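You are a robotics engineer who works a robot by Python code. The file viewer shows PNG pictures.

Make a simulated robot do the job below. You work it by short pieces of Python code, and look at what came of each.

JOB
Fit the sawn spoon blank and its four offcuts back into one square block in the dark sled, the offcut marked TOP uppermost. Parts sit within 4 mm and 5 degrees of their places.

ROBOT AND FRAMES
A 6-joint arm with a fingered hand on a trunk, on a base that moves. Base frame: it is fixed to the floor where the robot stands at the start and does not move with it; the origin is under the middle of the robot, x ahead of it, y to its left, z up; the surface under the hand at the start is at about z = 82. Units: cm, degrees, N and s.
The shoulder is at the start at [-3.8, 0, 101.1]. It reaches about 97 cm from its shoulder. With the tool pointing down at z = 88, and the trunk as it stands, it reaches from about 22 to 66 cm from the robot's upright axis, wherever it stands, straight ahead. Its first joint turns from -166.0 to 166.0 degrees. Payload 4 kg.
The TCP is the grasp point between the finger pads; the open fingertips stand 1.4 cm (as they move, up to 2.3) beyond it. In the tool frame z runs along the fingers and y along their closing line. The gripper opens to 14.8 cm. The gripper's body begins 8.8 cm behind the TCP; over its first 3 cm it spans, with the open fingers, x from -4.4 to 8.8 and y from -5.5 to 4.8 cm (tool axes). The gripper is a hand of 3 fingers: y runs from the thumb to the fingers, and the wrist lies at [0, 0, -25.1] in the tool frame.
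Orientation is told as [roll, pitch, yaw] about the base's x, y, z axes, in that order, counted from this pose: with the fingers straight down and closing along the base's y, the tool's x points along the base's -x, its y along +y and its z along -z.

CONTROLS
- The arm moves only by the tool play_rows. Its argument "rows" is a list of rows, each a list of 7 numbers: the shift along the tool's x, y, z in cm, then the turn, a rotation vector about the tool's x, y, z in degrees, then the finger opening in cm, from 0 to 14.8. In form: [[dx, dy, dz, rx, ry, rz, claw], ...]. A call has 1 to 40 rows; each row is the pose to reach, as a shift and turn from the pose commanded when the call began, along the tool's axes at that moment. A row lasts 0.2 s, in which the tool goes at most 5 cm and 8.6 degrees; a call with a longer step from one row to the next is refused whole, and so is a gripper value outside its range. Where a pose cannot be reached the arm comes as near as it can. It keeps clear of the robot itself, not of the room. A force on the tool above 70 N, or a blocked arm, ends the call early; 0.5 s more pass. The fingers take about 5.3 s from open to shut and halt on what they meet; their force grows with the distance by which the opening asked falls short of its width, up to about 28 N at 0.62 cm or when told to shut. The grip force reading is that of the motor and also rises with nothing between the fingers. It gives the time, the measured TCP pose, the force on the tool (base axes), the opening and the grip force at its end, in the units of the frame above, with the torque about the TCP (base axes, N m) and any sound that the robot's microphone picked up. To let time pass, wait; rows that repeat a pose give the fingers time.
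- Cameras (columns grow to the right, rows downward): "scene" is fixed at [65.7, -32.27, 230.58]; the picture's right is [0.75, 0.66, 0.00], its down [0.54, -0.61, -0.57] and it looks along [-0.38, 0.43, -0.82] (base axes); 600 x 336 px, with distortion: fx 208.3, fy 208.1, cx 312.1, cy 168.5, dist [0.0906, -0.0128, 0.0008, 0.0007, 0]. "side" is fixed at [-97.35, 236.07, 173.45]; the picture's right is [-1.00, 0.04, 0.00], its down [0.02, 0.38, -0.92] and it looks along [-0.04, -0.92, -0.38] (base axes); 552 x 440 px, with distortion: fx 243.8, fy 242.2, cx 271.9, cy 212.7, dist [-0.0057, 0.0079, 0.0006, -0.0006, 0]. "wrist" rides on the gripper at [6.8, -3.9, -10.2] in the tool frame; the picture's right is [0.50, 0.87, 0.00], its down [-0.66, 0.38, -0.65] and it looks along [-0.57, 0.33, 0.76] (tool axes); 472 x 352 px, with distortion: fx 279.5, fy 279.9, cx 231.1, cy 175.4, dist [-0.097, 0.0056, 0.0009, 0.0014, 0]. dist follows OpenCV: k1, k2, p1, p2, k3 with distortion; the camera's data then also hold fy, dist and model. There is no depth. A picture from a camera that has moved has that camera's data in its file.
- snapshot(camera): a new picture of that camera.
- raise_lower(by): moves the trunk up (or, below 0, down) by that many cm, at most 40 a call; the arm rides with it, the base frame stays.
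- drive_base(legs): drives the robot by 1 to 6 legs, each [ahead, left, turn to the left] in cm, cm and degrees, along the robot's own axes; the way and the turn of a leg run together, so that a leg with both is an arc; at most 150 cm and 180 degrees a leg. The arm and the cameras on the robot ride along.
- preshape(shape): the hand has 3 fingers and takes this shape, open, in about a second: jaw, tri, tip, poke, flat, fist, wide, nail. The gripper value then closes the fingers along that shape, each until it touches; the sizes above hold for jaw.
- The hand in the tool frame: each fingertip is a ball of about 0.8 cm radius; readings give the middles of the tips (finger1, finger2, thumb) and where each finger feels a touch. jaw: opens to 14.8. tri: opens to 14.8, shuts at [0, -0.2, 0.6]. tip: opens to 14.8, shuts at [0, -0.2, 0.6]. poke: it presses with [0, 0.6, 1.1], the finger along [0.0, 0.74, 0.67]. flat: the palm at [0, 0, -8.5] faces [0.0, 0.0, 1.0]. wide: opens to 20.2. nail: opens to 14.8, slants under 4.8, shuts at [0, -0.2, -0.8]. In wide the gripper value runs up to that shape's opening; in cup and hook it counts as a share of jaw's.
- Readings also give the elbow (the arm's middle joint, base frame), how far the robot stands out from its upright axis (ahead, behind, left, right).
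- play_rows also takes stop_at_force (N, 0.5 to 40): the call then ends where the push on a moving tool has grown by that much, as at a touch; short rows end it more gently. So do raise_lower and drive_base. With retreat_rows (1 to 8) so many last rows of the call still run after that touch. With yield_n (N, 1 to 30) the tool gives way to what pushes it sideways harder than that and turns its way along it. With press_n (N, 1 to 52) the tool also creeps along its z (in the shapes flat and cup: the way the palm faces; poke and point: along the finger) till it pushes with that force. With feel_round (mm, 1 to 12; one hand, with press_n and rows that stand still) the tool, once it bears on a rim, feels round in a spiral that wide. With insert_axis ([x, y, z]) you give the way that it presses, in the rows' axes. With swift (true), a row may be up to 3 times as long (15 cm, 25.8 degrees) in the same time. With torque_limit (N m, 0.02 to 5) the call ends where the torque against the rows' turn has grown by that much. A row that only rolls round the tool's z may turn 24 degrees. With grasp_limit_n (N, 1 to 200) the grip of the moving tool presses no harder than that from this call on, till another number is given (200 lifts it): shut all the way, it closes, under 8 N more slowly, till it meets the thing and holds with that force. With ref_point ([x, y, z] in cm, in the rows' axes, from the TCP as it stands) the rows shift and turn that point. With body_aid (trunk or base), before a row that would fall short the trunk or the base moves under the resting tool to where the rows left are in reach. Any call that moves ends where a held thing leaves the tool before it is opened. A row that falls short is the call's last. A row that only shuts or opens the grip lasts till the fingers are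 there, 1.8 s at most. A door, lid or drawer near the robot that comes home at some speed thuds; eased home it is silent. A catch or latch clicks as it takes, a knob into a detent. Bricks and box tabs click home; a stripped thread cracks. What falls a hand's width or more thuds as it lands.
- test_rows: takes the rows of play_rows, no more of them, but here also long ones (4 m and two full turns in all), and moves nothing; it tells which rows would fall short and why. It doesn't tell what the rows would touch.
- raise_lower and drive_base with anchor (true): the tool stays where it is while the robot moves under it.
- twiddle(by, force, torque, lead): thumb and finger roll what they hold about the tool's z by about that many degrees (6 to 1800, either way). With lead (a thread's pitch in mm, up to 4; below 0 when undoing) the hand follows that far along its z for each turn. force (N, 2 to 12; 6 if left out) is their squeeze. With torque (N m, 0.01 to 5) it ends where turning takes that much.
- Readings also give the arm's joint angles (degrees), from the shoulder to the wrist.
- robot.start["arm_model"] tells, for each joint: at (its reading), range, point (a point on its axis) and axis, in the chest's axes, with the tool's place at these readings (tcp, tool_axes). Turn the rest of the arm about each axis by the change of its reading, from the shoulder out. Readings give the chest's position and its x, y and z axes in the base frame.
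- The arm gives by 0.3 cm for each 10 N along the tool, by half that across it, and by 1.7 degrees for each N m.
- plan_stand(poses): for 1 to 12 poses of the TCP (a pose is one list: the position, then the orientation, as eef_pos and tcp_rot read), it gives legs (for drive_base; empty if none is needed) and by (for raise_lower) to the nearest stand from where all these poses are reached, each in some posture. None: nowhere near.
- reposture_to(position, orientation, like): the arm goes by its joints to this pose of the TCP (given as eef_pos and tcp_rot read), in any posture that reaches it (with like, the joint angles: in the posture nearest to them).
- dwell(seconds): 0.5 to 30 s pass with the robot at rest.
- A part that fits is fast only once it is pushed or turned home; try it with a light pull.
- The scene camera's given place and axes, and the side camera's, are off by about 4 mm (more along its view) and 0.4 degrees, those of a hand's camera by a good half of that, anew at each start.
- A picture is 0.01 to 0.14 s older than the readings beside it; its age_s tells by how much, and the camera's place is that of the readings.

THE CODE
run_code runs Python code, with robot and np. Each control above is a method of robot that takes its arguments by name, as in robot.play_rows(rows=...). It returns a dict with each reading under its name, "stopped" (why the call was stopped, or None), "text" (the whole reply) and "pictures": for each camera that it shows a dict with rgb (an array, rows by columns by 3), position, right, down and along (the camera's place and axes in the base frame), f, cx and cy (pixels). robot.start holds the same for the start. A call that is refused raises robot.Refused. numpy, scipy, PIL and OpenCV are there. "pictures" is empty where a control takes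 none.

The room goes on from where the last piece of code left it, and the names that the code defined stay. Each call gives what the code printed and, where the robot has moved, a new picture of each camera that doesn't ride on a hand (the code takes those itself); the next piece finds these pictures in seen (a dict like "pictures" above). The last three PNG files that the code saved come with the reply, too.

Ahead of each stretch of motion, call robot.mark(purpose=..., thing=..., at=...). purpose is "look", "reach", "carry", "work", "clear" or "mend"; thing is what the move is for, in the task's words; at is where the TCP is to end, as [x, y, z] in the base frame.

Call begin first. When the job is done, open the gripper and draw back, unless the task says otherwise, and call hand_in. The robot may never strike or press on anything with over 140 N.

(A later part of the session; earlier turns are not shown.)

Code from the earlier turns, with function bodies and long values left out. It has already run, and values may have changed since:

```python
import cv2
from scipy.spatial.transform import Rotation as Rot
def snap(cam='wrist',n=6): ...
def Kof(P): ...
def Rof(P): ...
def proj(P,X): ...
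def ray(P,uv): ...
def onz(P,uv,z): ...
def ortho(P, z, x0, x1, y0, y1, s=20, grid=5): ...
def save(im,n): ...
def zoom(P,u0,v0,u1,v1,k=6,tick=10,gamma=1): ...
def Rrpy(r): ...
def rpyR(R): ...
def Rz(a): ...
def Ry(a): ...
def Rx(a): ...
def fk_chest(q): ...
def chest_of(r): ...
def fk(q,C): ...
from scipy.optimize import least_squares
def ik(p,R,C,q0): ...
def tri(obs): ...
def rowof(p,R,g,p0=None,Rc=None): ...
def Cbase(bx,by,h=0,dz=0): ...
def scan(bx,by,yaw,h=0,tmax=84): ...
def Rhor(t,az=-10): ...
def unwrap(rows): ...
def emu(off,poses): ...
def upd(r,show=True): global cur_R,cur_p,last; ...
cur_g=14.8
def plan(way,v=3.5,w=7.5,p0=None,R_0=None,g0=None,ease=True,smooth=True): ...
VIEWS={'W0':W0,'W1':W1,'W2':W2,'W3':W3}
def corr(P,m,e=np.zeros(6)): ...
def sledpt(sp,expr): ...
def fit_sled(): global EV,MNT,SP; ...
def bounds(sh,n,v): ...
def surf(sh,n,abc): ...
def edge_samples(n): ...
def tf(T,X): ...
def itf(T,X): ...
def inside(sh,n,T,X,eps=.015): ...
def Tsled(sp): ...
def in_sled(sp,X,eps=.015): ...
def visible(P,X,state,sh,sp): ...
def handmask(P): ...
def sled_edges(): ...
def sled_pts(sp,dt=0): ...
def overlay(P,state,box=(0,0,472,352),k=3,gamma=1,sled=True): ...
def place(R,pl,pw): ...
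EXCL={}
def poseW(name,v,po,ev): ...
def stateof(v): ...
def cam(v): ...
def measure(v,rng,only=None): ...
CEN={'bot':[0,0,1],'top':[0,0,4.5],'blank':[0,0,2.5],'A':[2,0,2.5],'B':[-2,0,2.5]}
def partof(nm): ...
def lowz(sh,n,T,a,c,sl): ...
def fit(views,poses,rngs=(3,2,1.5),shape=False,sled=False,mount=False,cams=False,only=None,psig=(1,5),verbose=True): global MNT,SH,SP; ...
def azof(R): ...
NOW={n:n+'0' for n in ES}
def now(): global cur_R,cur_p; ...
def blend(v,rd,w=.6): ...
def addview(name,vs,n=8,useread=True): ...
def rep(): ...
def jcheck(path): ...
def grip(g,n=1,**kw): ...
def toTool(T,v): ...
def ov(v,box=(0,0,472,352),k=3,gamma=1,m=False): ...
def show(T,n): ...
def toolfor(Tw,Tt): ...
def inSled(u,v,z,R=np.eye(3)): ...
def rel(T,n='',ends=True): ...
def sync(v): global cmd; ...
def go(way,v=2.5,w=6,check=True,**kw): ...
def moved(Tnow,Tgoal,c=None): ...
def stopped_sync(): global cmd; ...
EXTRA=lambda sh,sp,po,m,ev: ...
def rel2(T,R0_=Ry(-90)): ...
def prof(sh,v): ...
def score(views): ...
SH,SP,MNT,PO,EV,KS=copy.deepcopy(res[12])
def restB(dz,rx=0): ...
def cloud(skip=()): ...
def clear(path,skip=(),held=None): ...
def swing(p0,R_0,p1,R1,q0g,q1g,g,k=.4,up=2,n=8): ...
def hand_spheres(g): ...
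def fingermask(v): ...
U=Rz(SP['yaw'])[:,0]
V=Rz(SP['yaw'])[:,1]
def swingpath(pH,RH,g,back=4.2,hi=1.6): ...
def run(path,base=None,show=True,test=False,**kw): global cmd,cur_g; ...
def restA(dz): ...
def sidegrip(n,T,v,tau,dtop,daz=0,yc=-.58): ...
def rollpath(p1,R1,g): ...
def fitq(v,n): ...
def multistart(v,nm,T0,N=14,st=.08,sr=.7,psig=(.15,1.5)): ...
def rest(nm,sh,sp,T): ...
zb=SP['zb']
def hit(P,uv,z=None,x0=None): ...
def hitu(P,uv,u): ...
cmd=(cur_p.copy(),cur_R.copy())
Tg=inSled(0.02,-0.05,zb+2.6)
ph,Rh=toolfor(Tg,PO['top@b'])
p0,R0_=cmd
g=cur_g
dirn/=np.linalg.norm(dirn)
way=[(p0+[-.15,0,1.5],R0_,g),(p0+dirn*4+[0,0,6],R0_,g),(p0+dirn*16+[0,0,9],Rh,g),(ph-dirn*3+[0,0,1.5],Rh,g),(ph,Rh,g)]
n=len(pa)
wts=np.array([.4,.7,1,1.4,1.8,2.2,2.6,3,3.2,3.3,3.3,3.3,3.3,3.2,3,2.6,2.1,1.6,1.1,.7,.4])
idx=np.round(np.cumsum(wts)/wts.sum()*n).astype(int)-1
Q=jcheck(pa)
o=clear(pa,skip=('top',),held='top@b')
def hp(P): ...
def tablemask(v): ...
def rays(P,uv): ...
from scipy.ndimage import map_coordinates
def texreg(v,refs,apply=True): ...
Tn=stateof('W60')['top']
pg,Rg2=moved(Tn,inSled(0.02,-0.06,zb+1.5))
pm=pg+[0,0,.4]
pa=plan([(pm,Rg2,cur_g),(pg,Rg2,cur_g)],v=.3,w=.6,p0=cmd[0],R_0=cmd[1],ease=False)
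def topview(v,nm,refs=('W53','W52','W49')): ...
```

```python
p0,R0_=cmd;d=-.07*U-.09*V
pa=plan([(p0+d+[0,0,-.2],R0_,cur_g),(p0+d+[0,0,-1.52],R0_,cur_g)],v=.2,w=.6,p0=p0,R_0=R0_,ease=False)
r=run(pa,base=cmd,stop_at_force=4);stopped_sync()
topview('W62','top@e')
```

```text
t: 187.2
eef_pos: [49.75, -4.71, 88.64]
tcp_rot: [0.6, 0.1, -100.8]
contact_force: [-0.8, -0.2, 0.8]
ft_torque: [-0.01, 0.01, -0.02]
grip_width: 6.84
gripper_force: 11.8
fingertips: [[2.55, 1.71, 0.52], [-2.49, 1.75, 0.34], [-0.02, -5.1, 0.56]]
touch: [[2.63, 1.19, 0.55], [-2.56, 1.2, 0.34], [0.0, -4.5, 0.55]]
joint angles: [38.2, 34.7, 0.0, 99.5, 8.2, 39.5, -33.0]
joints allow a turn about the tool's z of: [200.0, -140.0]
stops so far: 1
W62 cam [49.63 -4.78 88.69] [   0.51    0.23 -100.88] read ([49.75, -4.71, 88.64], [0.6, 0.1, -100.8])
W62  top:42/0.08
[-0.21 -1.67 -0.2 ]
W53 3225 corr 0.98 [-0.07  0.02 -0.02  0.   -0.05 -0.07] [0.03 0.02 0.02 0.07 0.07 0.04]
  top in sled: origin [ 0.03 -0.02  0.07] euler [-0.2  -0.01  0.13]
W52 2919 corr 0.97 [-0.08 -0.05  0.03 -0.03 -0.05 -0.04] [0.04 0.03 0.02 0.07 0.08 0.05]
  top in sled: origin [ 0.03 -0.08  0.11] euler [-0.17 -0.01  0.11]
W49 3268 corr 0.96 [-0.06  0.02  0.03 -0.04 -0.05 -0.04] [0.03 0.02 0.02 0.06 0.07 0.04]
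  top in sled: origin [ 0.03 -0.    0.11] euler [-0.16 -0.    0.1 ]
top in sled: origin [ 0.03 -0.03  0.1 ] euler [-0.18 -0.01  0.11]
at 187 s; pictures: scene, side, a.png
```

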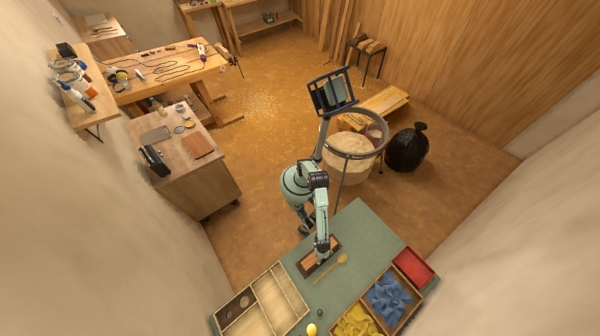

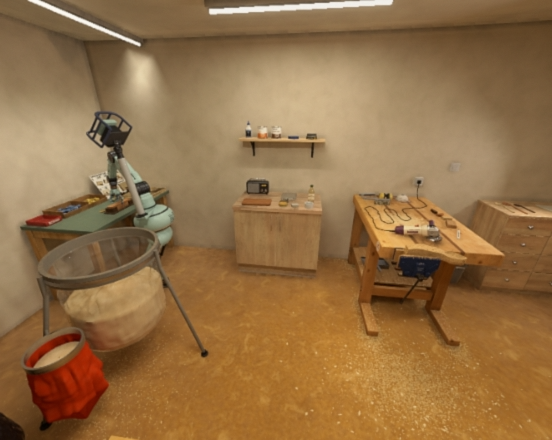

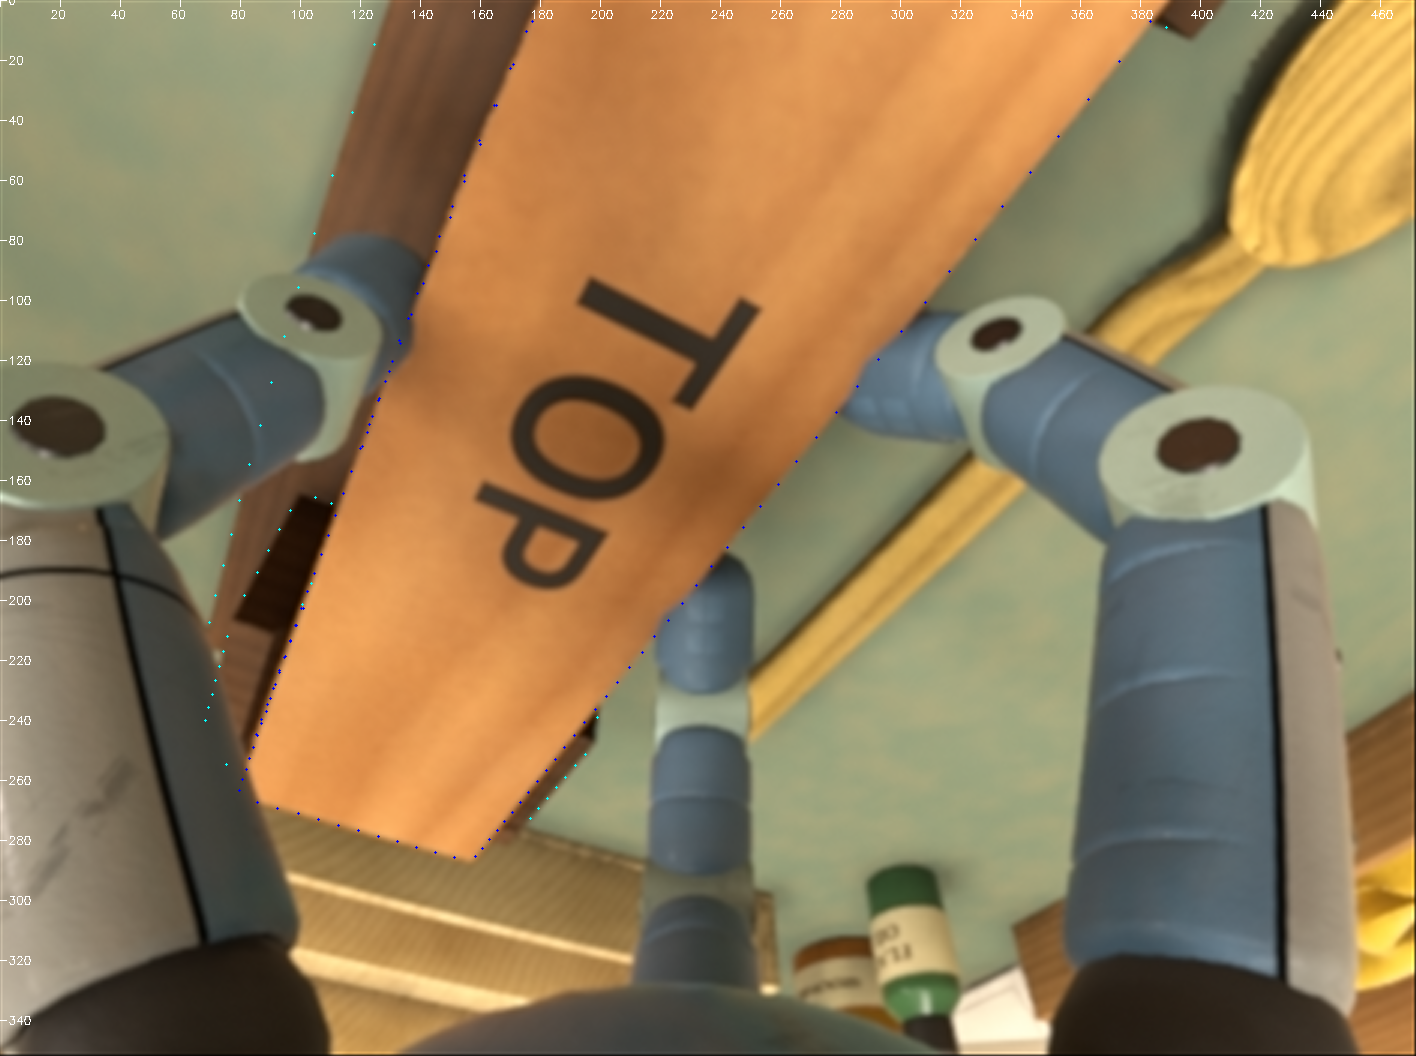

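```python
p0,R0_=cmd
robot.mark(purpose='clear',thing='offcut marked TOP',at=[float(a) for a in p0-.45*U])
pa=[(p0-s*U,R0_,g) for s,g in [(.08,6.8),(.22,7.3),(.36,7.9),(.42,8.5),(.42,9.1),(.42,9.7),(.42,10.3),(.42,11.0)]]
r=run(pa,base=cmd);stopped_sync()
PO['top1']=stateof('W62')['top'];NOW['top']='top1'
addview('W63',NOW);fingermask('W63')
texreg('W63',('W53','W52','W49'))
fit(['W63'],['top1'],(5,3,2,1.5),only=['top'],psig=(.3,1.5));rel(PO['top1'],'top1');print(rest('top1',SH,SP,PO['top1']))
save(ov('W63',k=3),'a.png')
```

```text
t: 190.0
eef_pos: [49.3, -4.64, 88.4]
tcp_rot: [0.5, 0.2, -100.8]
contact_force: [-0.6, 0.2, -0.3]
mean force: [0.21, 0.09, -0.12]
ft_torque: [0.03, 0.0, 0.03]
grip_width: 10.71
gripper_force: 0.0
fingertips: [[5.36, 3.14, 0.61], [-5.39, 3.11, 0.61], [0.05, -6.28, 0.6]]
joint angles: [38.4, 34.4, 0.0, 100.3, 8.3, 39.1, -33.3]
joints allow a turn about the tool's z of: [200.0, -140.0]
stops so far: 1
W63 cam [49.15 -4.75 88.5 ] [   0.35    0.27 -100.77] read ([49.3, -4.64, 88.4], [0.5, 0.2, -100.8])
W53 2391 corr 0.98 [-0.01  0.06  0.09  0.03 -0.01 -0.  ] [0.04 0.03 0.03 0.09 0.08 0.05]
  top in sled: origin [ 0.03 -0.03  0.1 ] euler [-0.18 -0.01  0.11]
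W52 2038 corr 0.98 [-0.02  0.    0.13  0.02 -0.01 -0.  ] [0.04 0.03 0.03 0.09 0.09 0.05]
  top in sled: origin [ 0.03 -0.03  0.1 ] euler [-0.18 -0.01  0.11]
W49 2036 corr 0.97 [-0.01  0.07  0.13  0.01 -0.01 -0.01] [0.04 0.03 0.03 0.09 0.09 0.05]
  top in sled: origin [ 0.03 -0.03  0.1 ] euler [-0.18 -0.01  0.11]
W63  top:80/0.08
top1 in sled: origin [-0.11  0.06  0.08] euler [-0.2  -0.22 -0.07]
[]
at 190 s; pictures: scene, side, a.png
```

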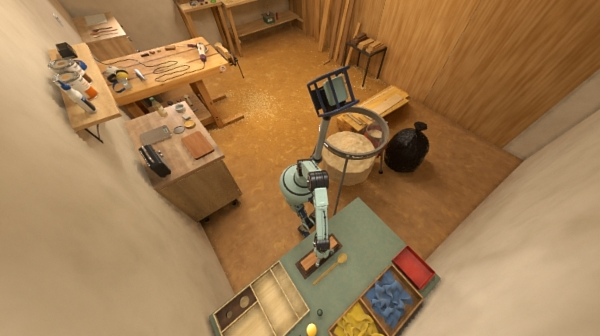

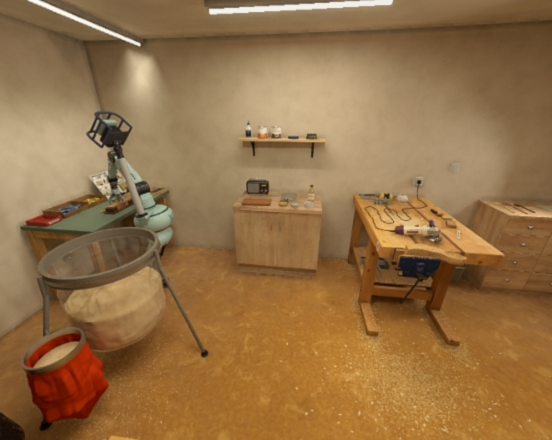

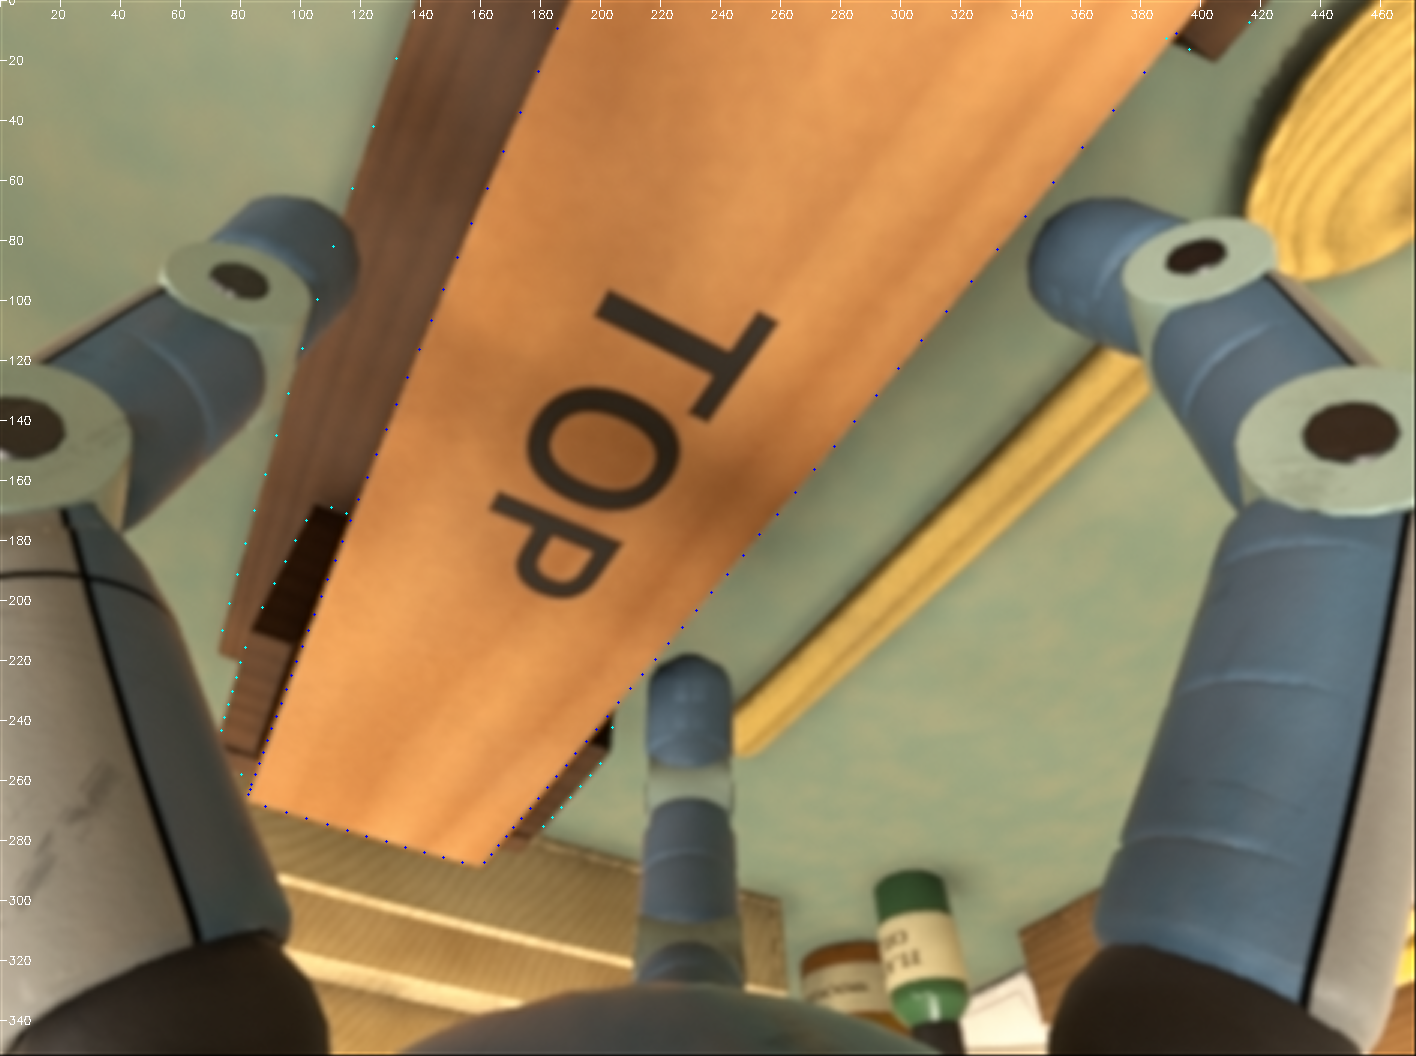

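```python
p0,R0_=cmd;pe=inSled(-6.5,9,99.5)[0]
robot.mark(purpose='clear',thing='offcut marked TOP',at=[float(a) for a in pe])
pa=plan([(p0+[0,0,1.5],R0_,11.5),(p0+[0,0,3.5],R0_,12.2),(pe,R0_,14.8)],v=2.0,w=5,p0=p0,R_0=R0_)
Q=jcheck(pa);print(np.array([itf(Tsled(SP),a[0]) for a in pa]).round(1));o=clear(pa)
assert min(o['top'])>.4
r=run(pa,base=cmd);stopped_sync()
addview('W64',NOW,n=12);fingermask('W64')
fit(['W64'],[],(4,3,2,1.5),cams=True,only=['sled'])
fit(['W63','W64'],['top1'],(3,2,1.5),only=['top'],psig=(.3,1.5));rel(PO['top1'],'top1')
save(ov('W64',k=3),'a.png');save(zoom(VIEWS['W64'],130,0,410,280,5,gamma=.7),'b.png')
```

```text
joints min [ 33.  10.   0. 100.   6.  39. -33.] max [ 39.  34.   0. 119.   8.  46. -27.] step [1.2 3.4 0.  4.  0.5 2.  1.2] rows 11
[[ 1.4  0.2 89.4]
 [ 1.4  0.2 90.9]
 [ 1.4  0.3 92.6]
 [ 1.1  0.5 93.9]
 [ 0.6  1.1 95.2]
 [-0.3  2.1 96.4]
 [-1.4  3.3 97.5]
 [-2.7  4.8 98.4]
 [-4.3  6.5 99. ]
 [-5.7  8.1 99.4]
 [-6.5  9.  99.5]]
bot min 3.18 at 0 end 12.49
top min 1.09 at 0 end 9.30
blank min 2.77 at 0 end 10.75
A min 1.72 at 0 end 11.10
B min 1.81 at 0 end 10.68
sled min 2.28 at 0 end 10.78
table min 5.93 at 0 end 16.05
t: 192.6
eef_pos: [43.02, 5.55, 99.29]
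tcp_rot: [0.6, 0.1, -100.8]
contact_force: [0.4, 0.8, 0.4]
ft_torque: [0.02, -0.01, 0.01]
grip_width: 14.8
gripper_force: 0.1
fingertips: [[7.17, 4.13, 0.5], [-7.13, 4.15, 0.58], [0.04, -8.16, 0.58]]
joint angles: [33.6, 10.3, 0.0, 119.8, 6.7, 43.1, -27.0]
joints allow a turn about the tool's z of: [200.0, -140.0]
stops so far: 1
W64 cam [42.85  5.47 99.36] [   0.52    0.12 -100.82] read ([43.02, 5.55, 99.29], [0.6, 0.1, -100.8])
W64  sled:67/0.16
W63  top:81/0.15
W64  top:115/0.12
top1 in sled: origin [-0.03 -0.09  0.06] euler [-0.04 -1.07 -0.01]
at 193 s; pictures: scene, side, a.png, b.png
```

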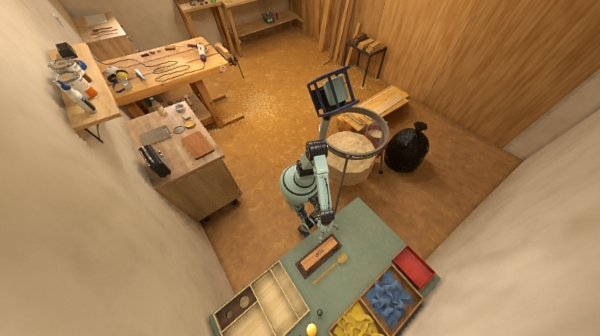

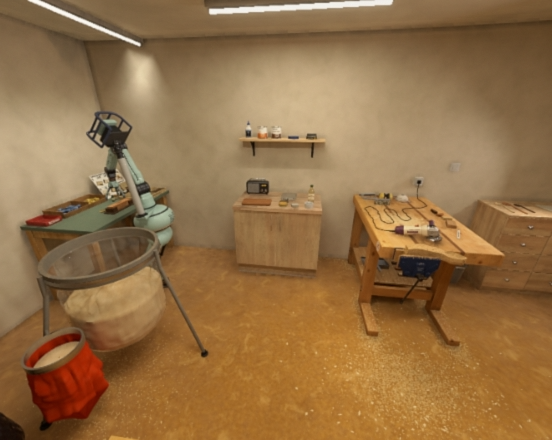

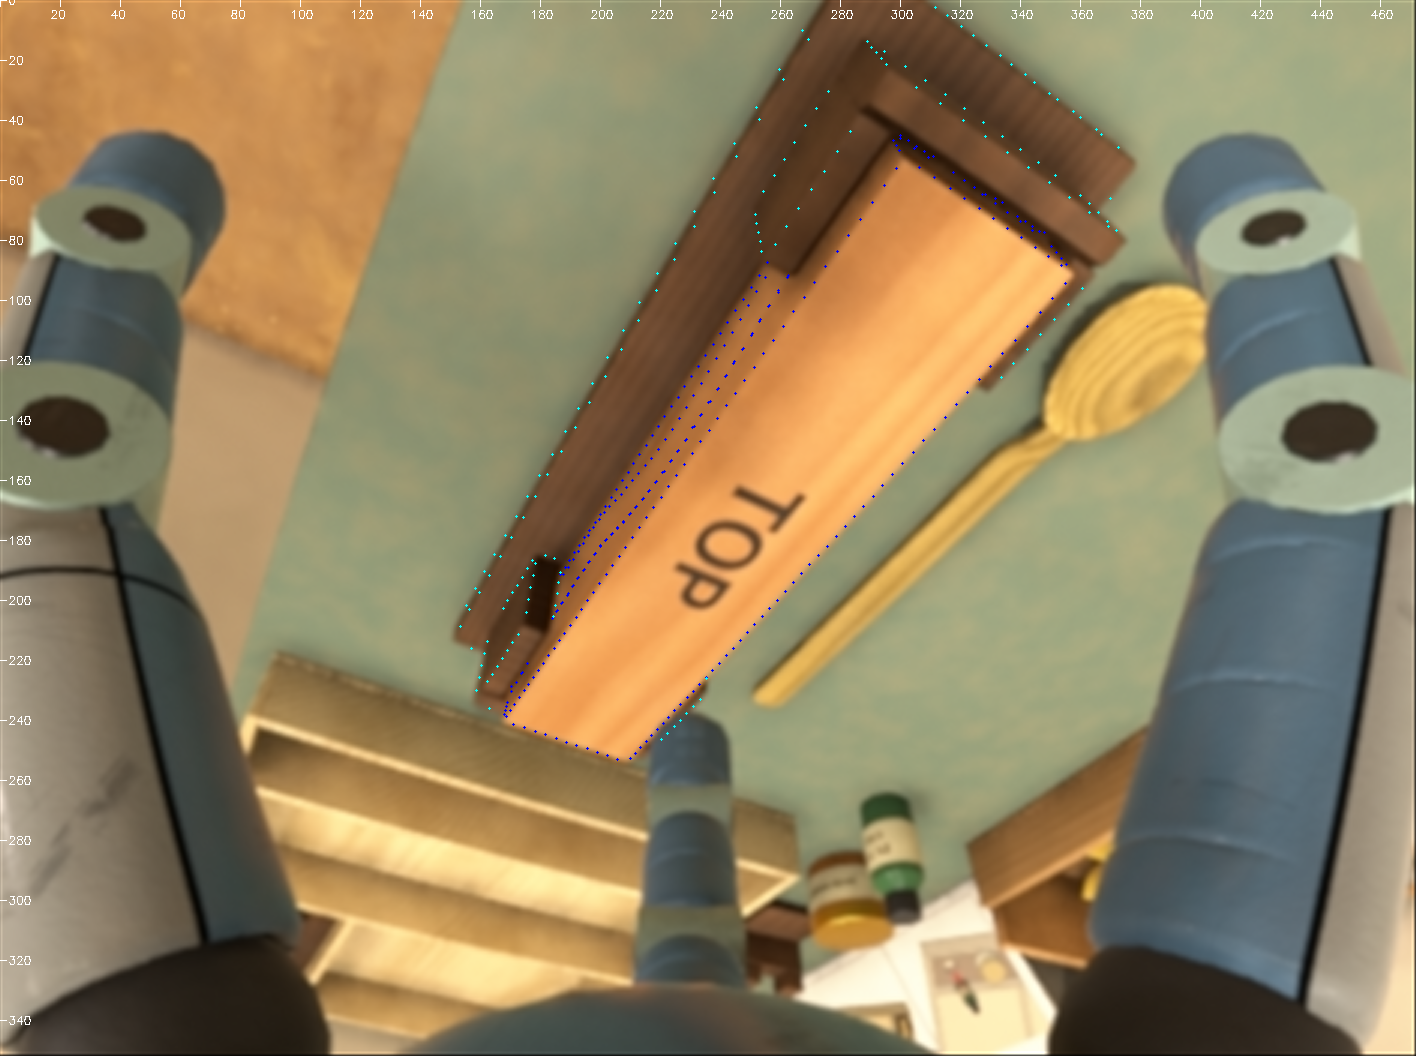

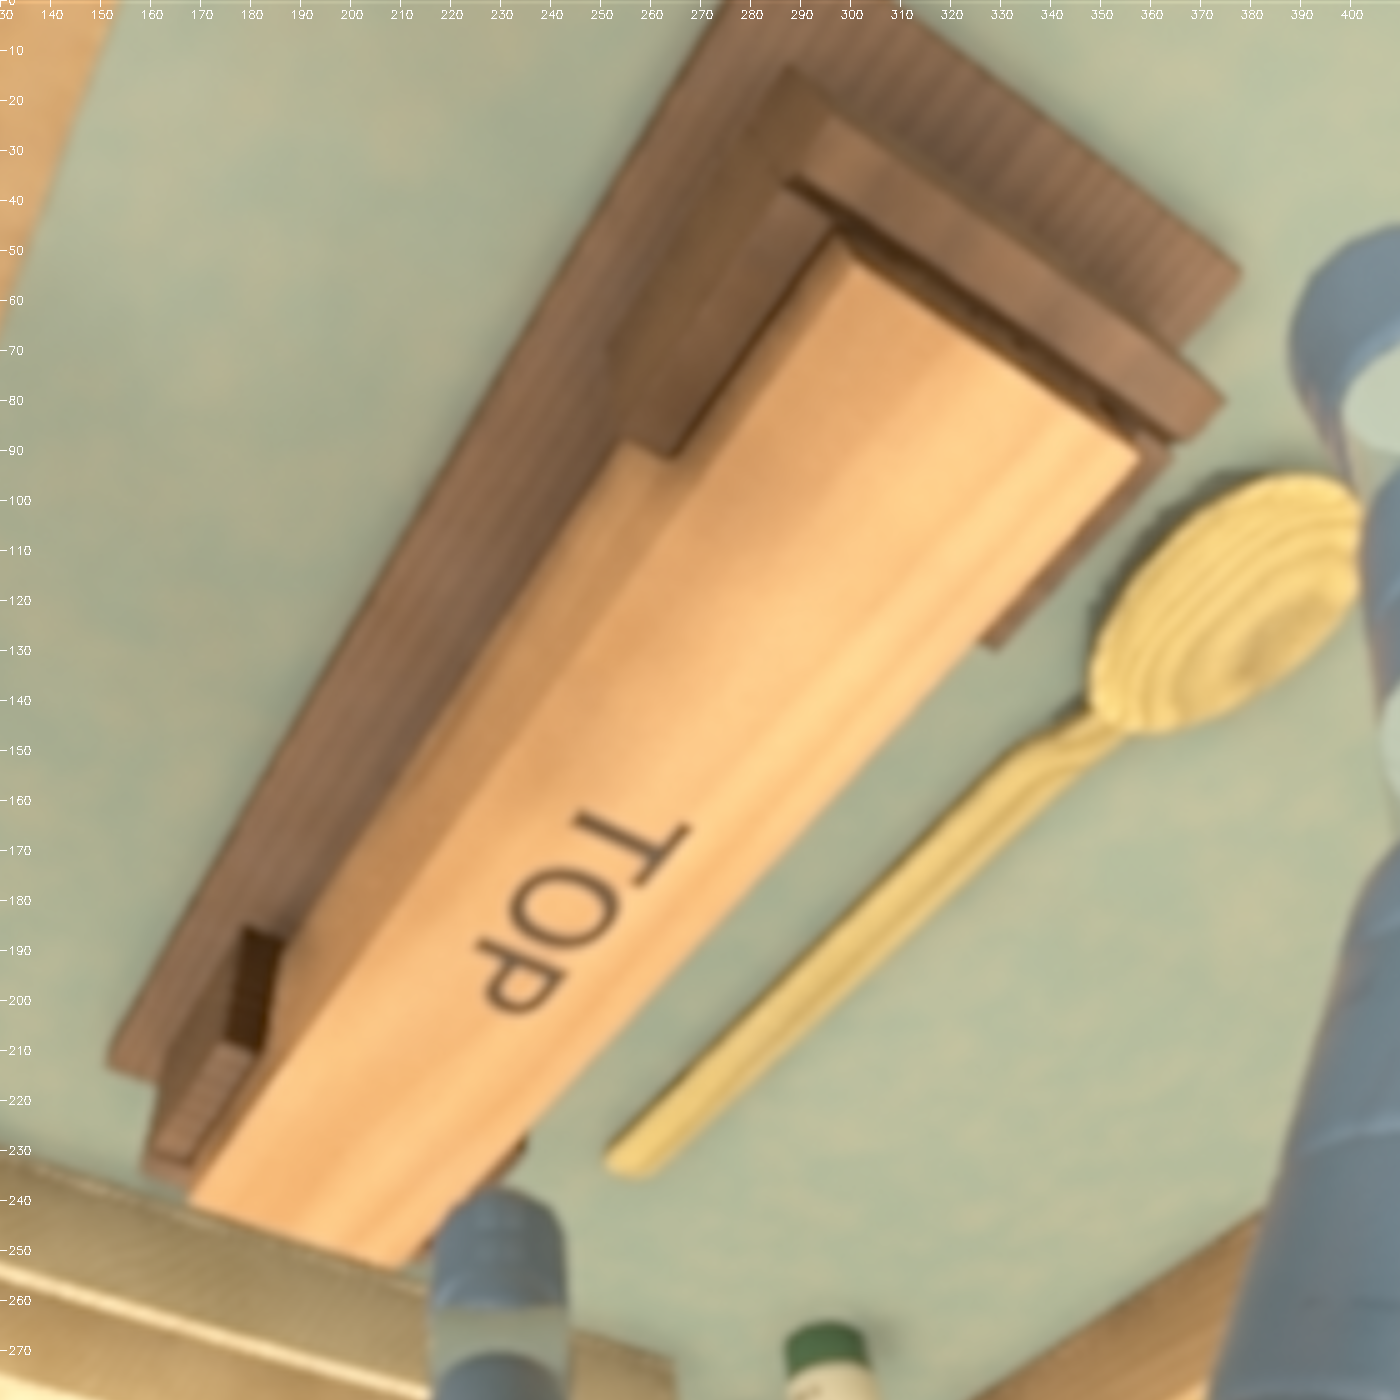

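```python
Ts=Tsled(SP)
for n,nm in NOW.items():
    c_=np.array(CEN[n]);d=itf(Ts,tf(PO[nm],c_))-[0,0,zb]-c_
    print(n,'offset mm',(10*d).round(1),'turn %.1f'%np.degrees(Rot.from_matrix(Ts[1].T@PO[nm][1]).magnitude()))
Pc=snap('scene',10);Ps=snap('side',10);S0=robot.start['pictures']
save(np.hstack([ortho(S0['scene'],82,25,110,-55,55,6,grid=0),ortho(Pc,82,25,110,-55,55,6,grid=0)]),'a.png')
f=lambda P:np.clip(P['rgb'],0,255).astype(np.uint8)
save(cv2.resize(np.vstack([f(S0['scene']),f(Pc)]),None,fx=2,fy=2),'b.png')
save(np.hstack([f(S0['side']),f(Ps)]),'c.png')
```

```text
bot offset mm [ 1.3 -0.4  0.3] turn 0.2
top offset mm [-1.1 -0.9  0.6] turn 1.1
blank offset mm [-0.1 -0.3  0.3] turn 0.7
A offset mm [ 1.1 -0.2  0.2] turn 0.4
B offset mm [-1.  -0.2  0.1] turn 0.2
at 193 s; pictures: a.png, b.png, c.png
```

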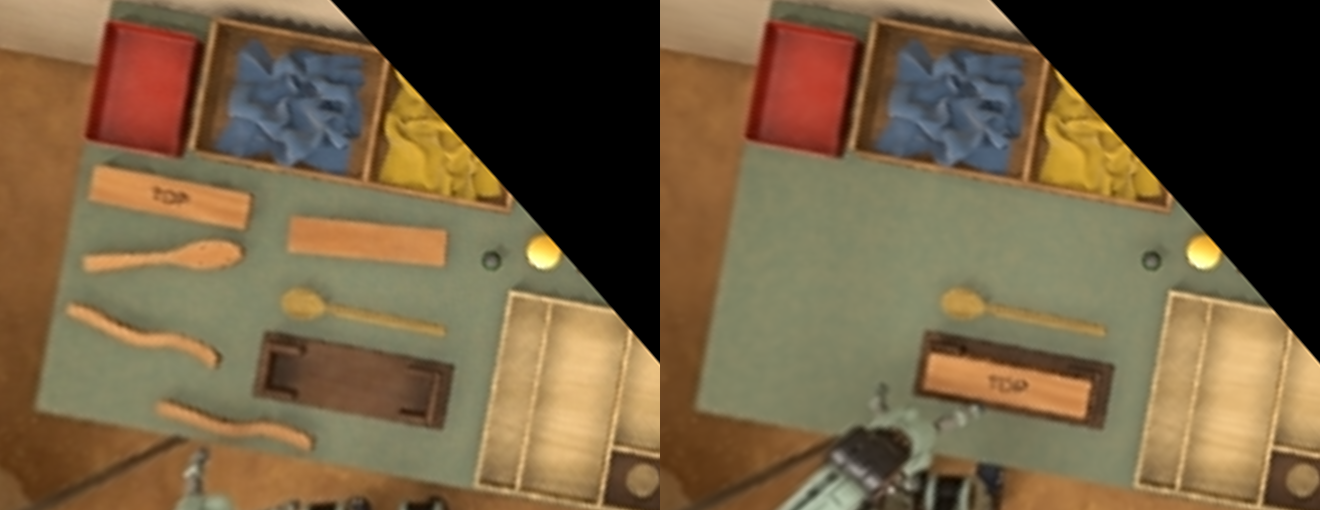

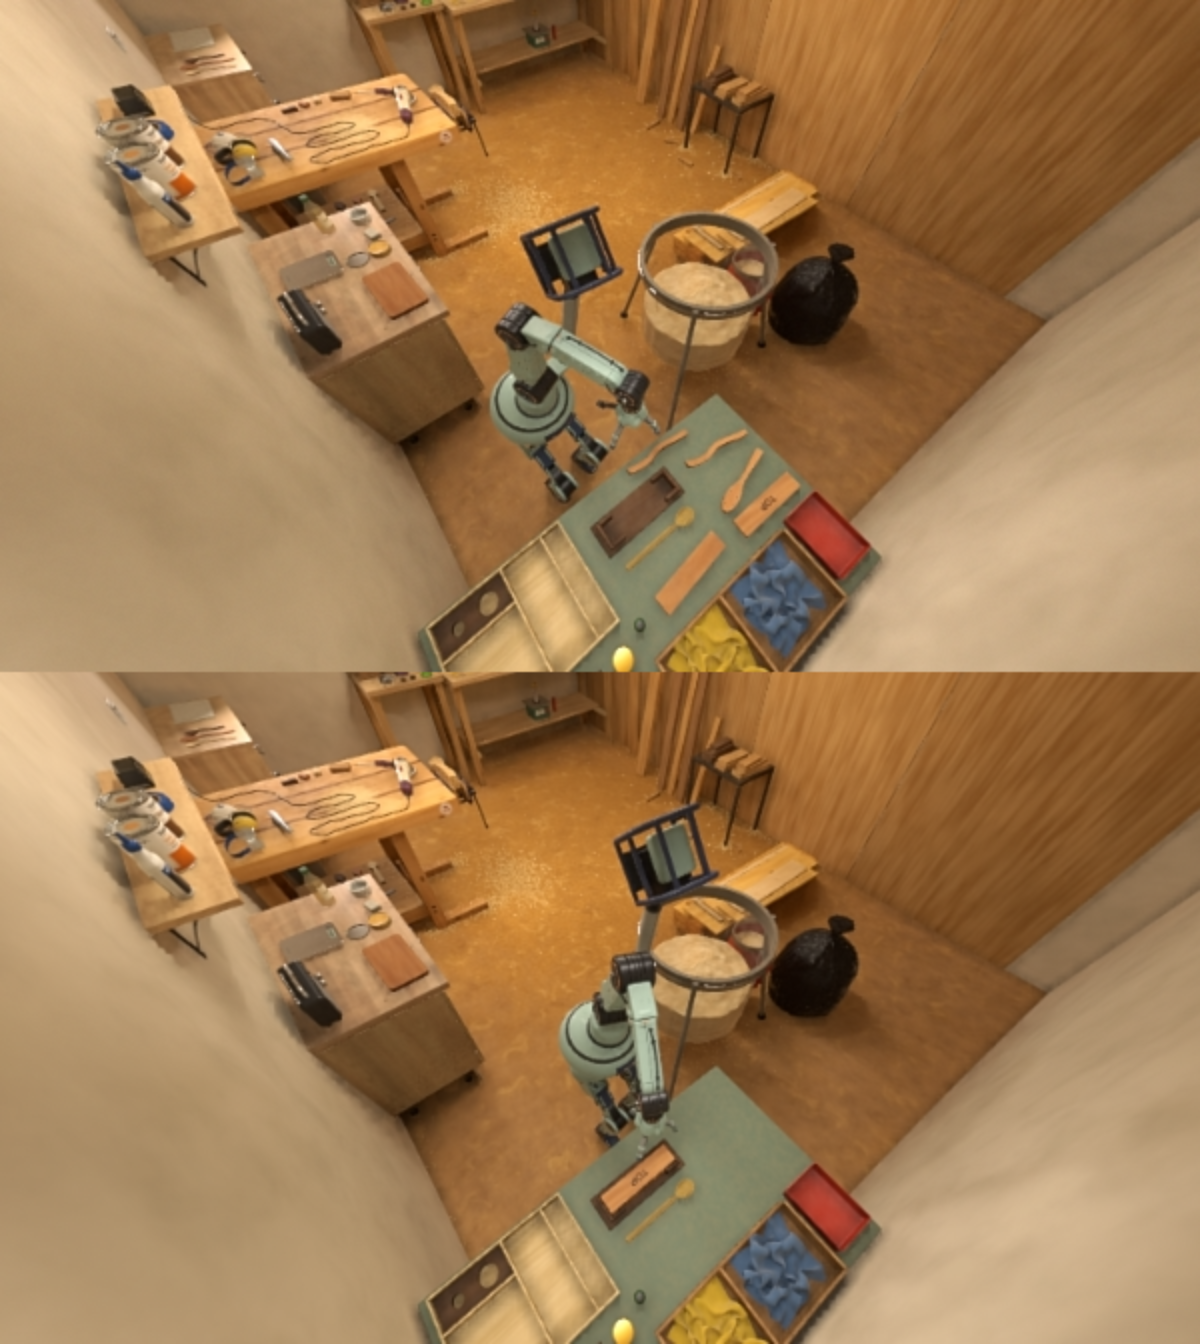

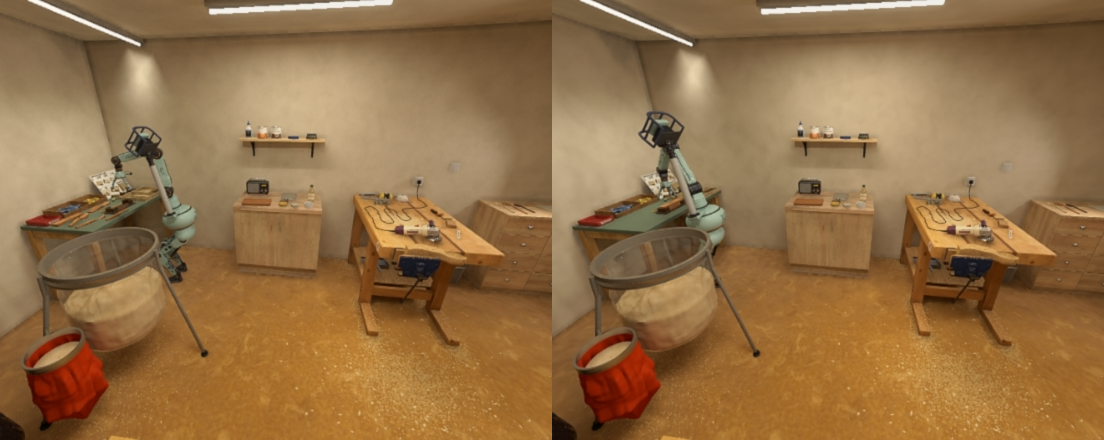

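Request:
hand_in()

```text
Handed in.
```

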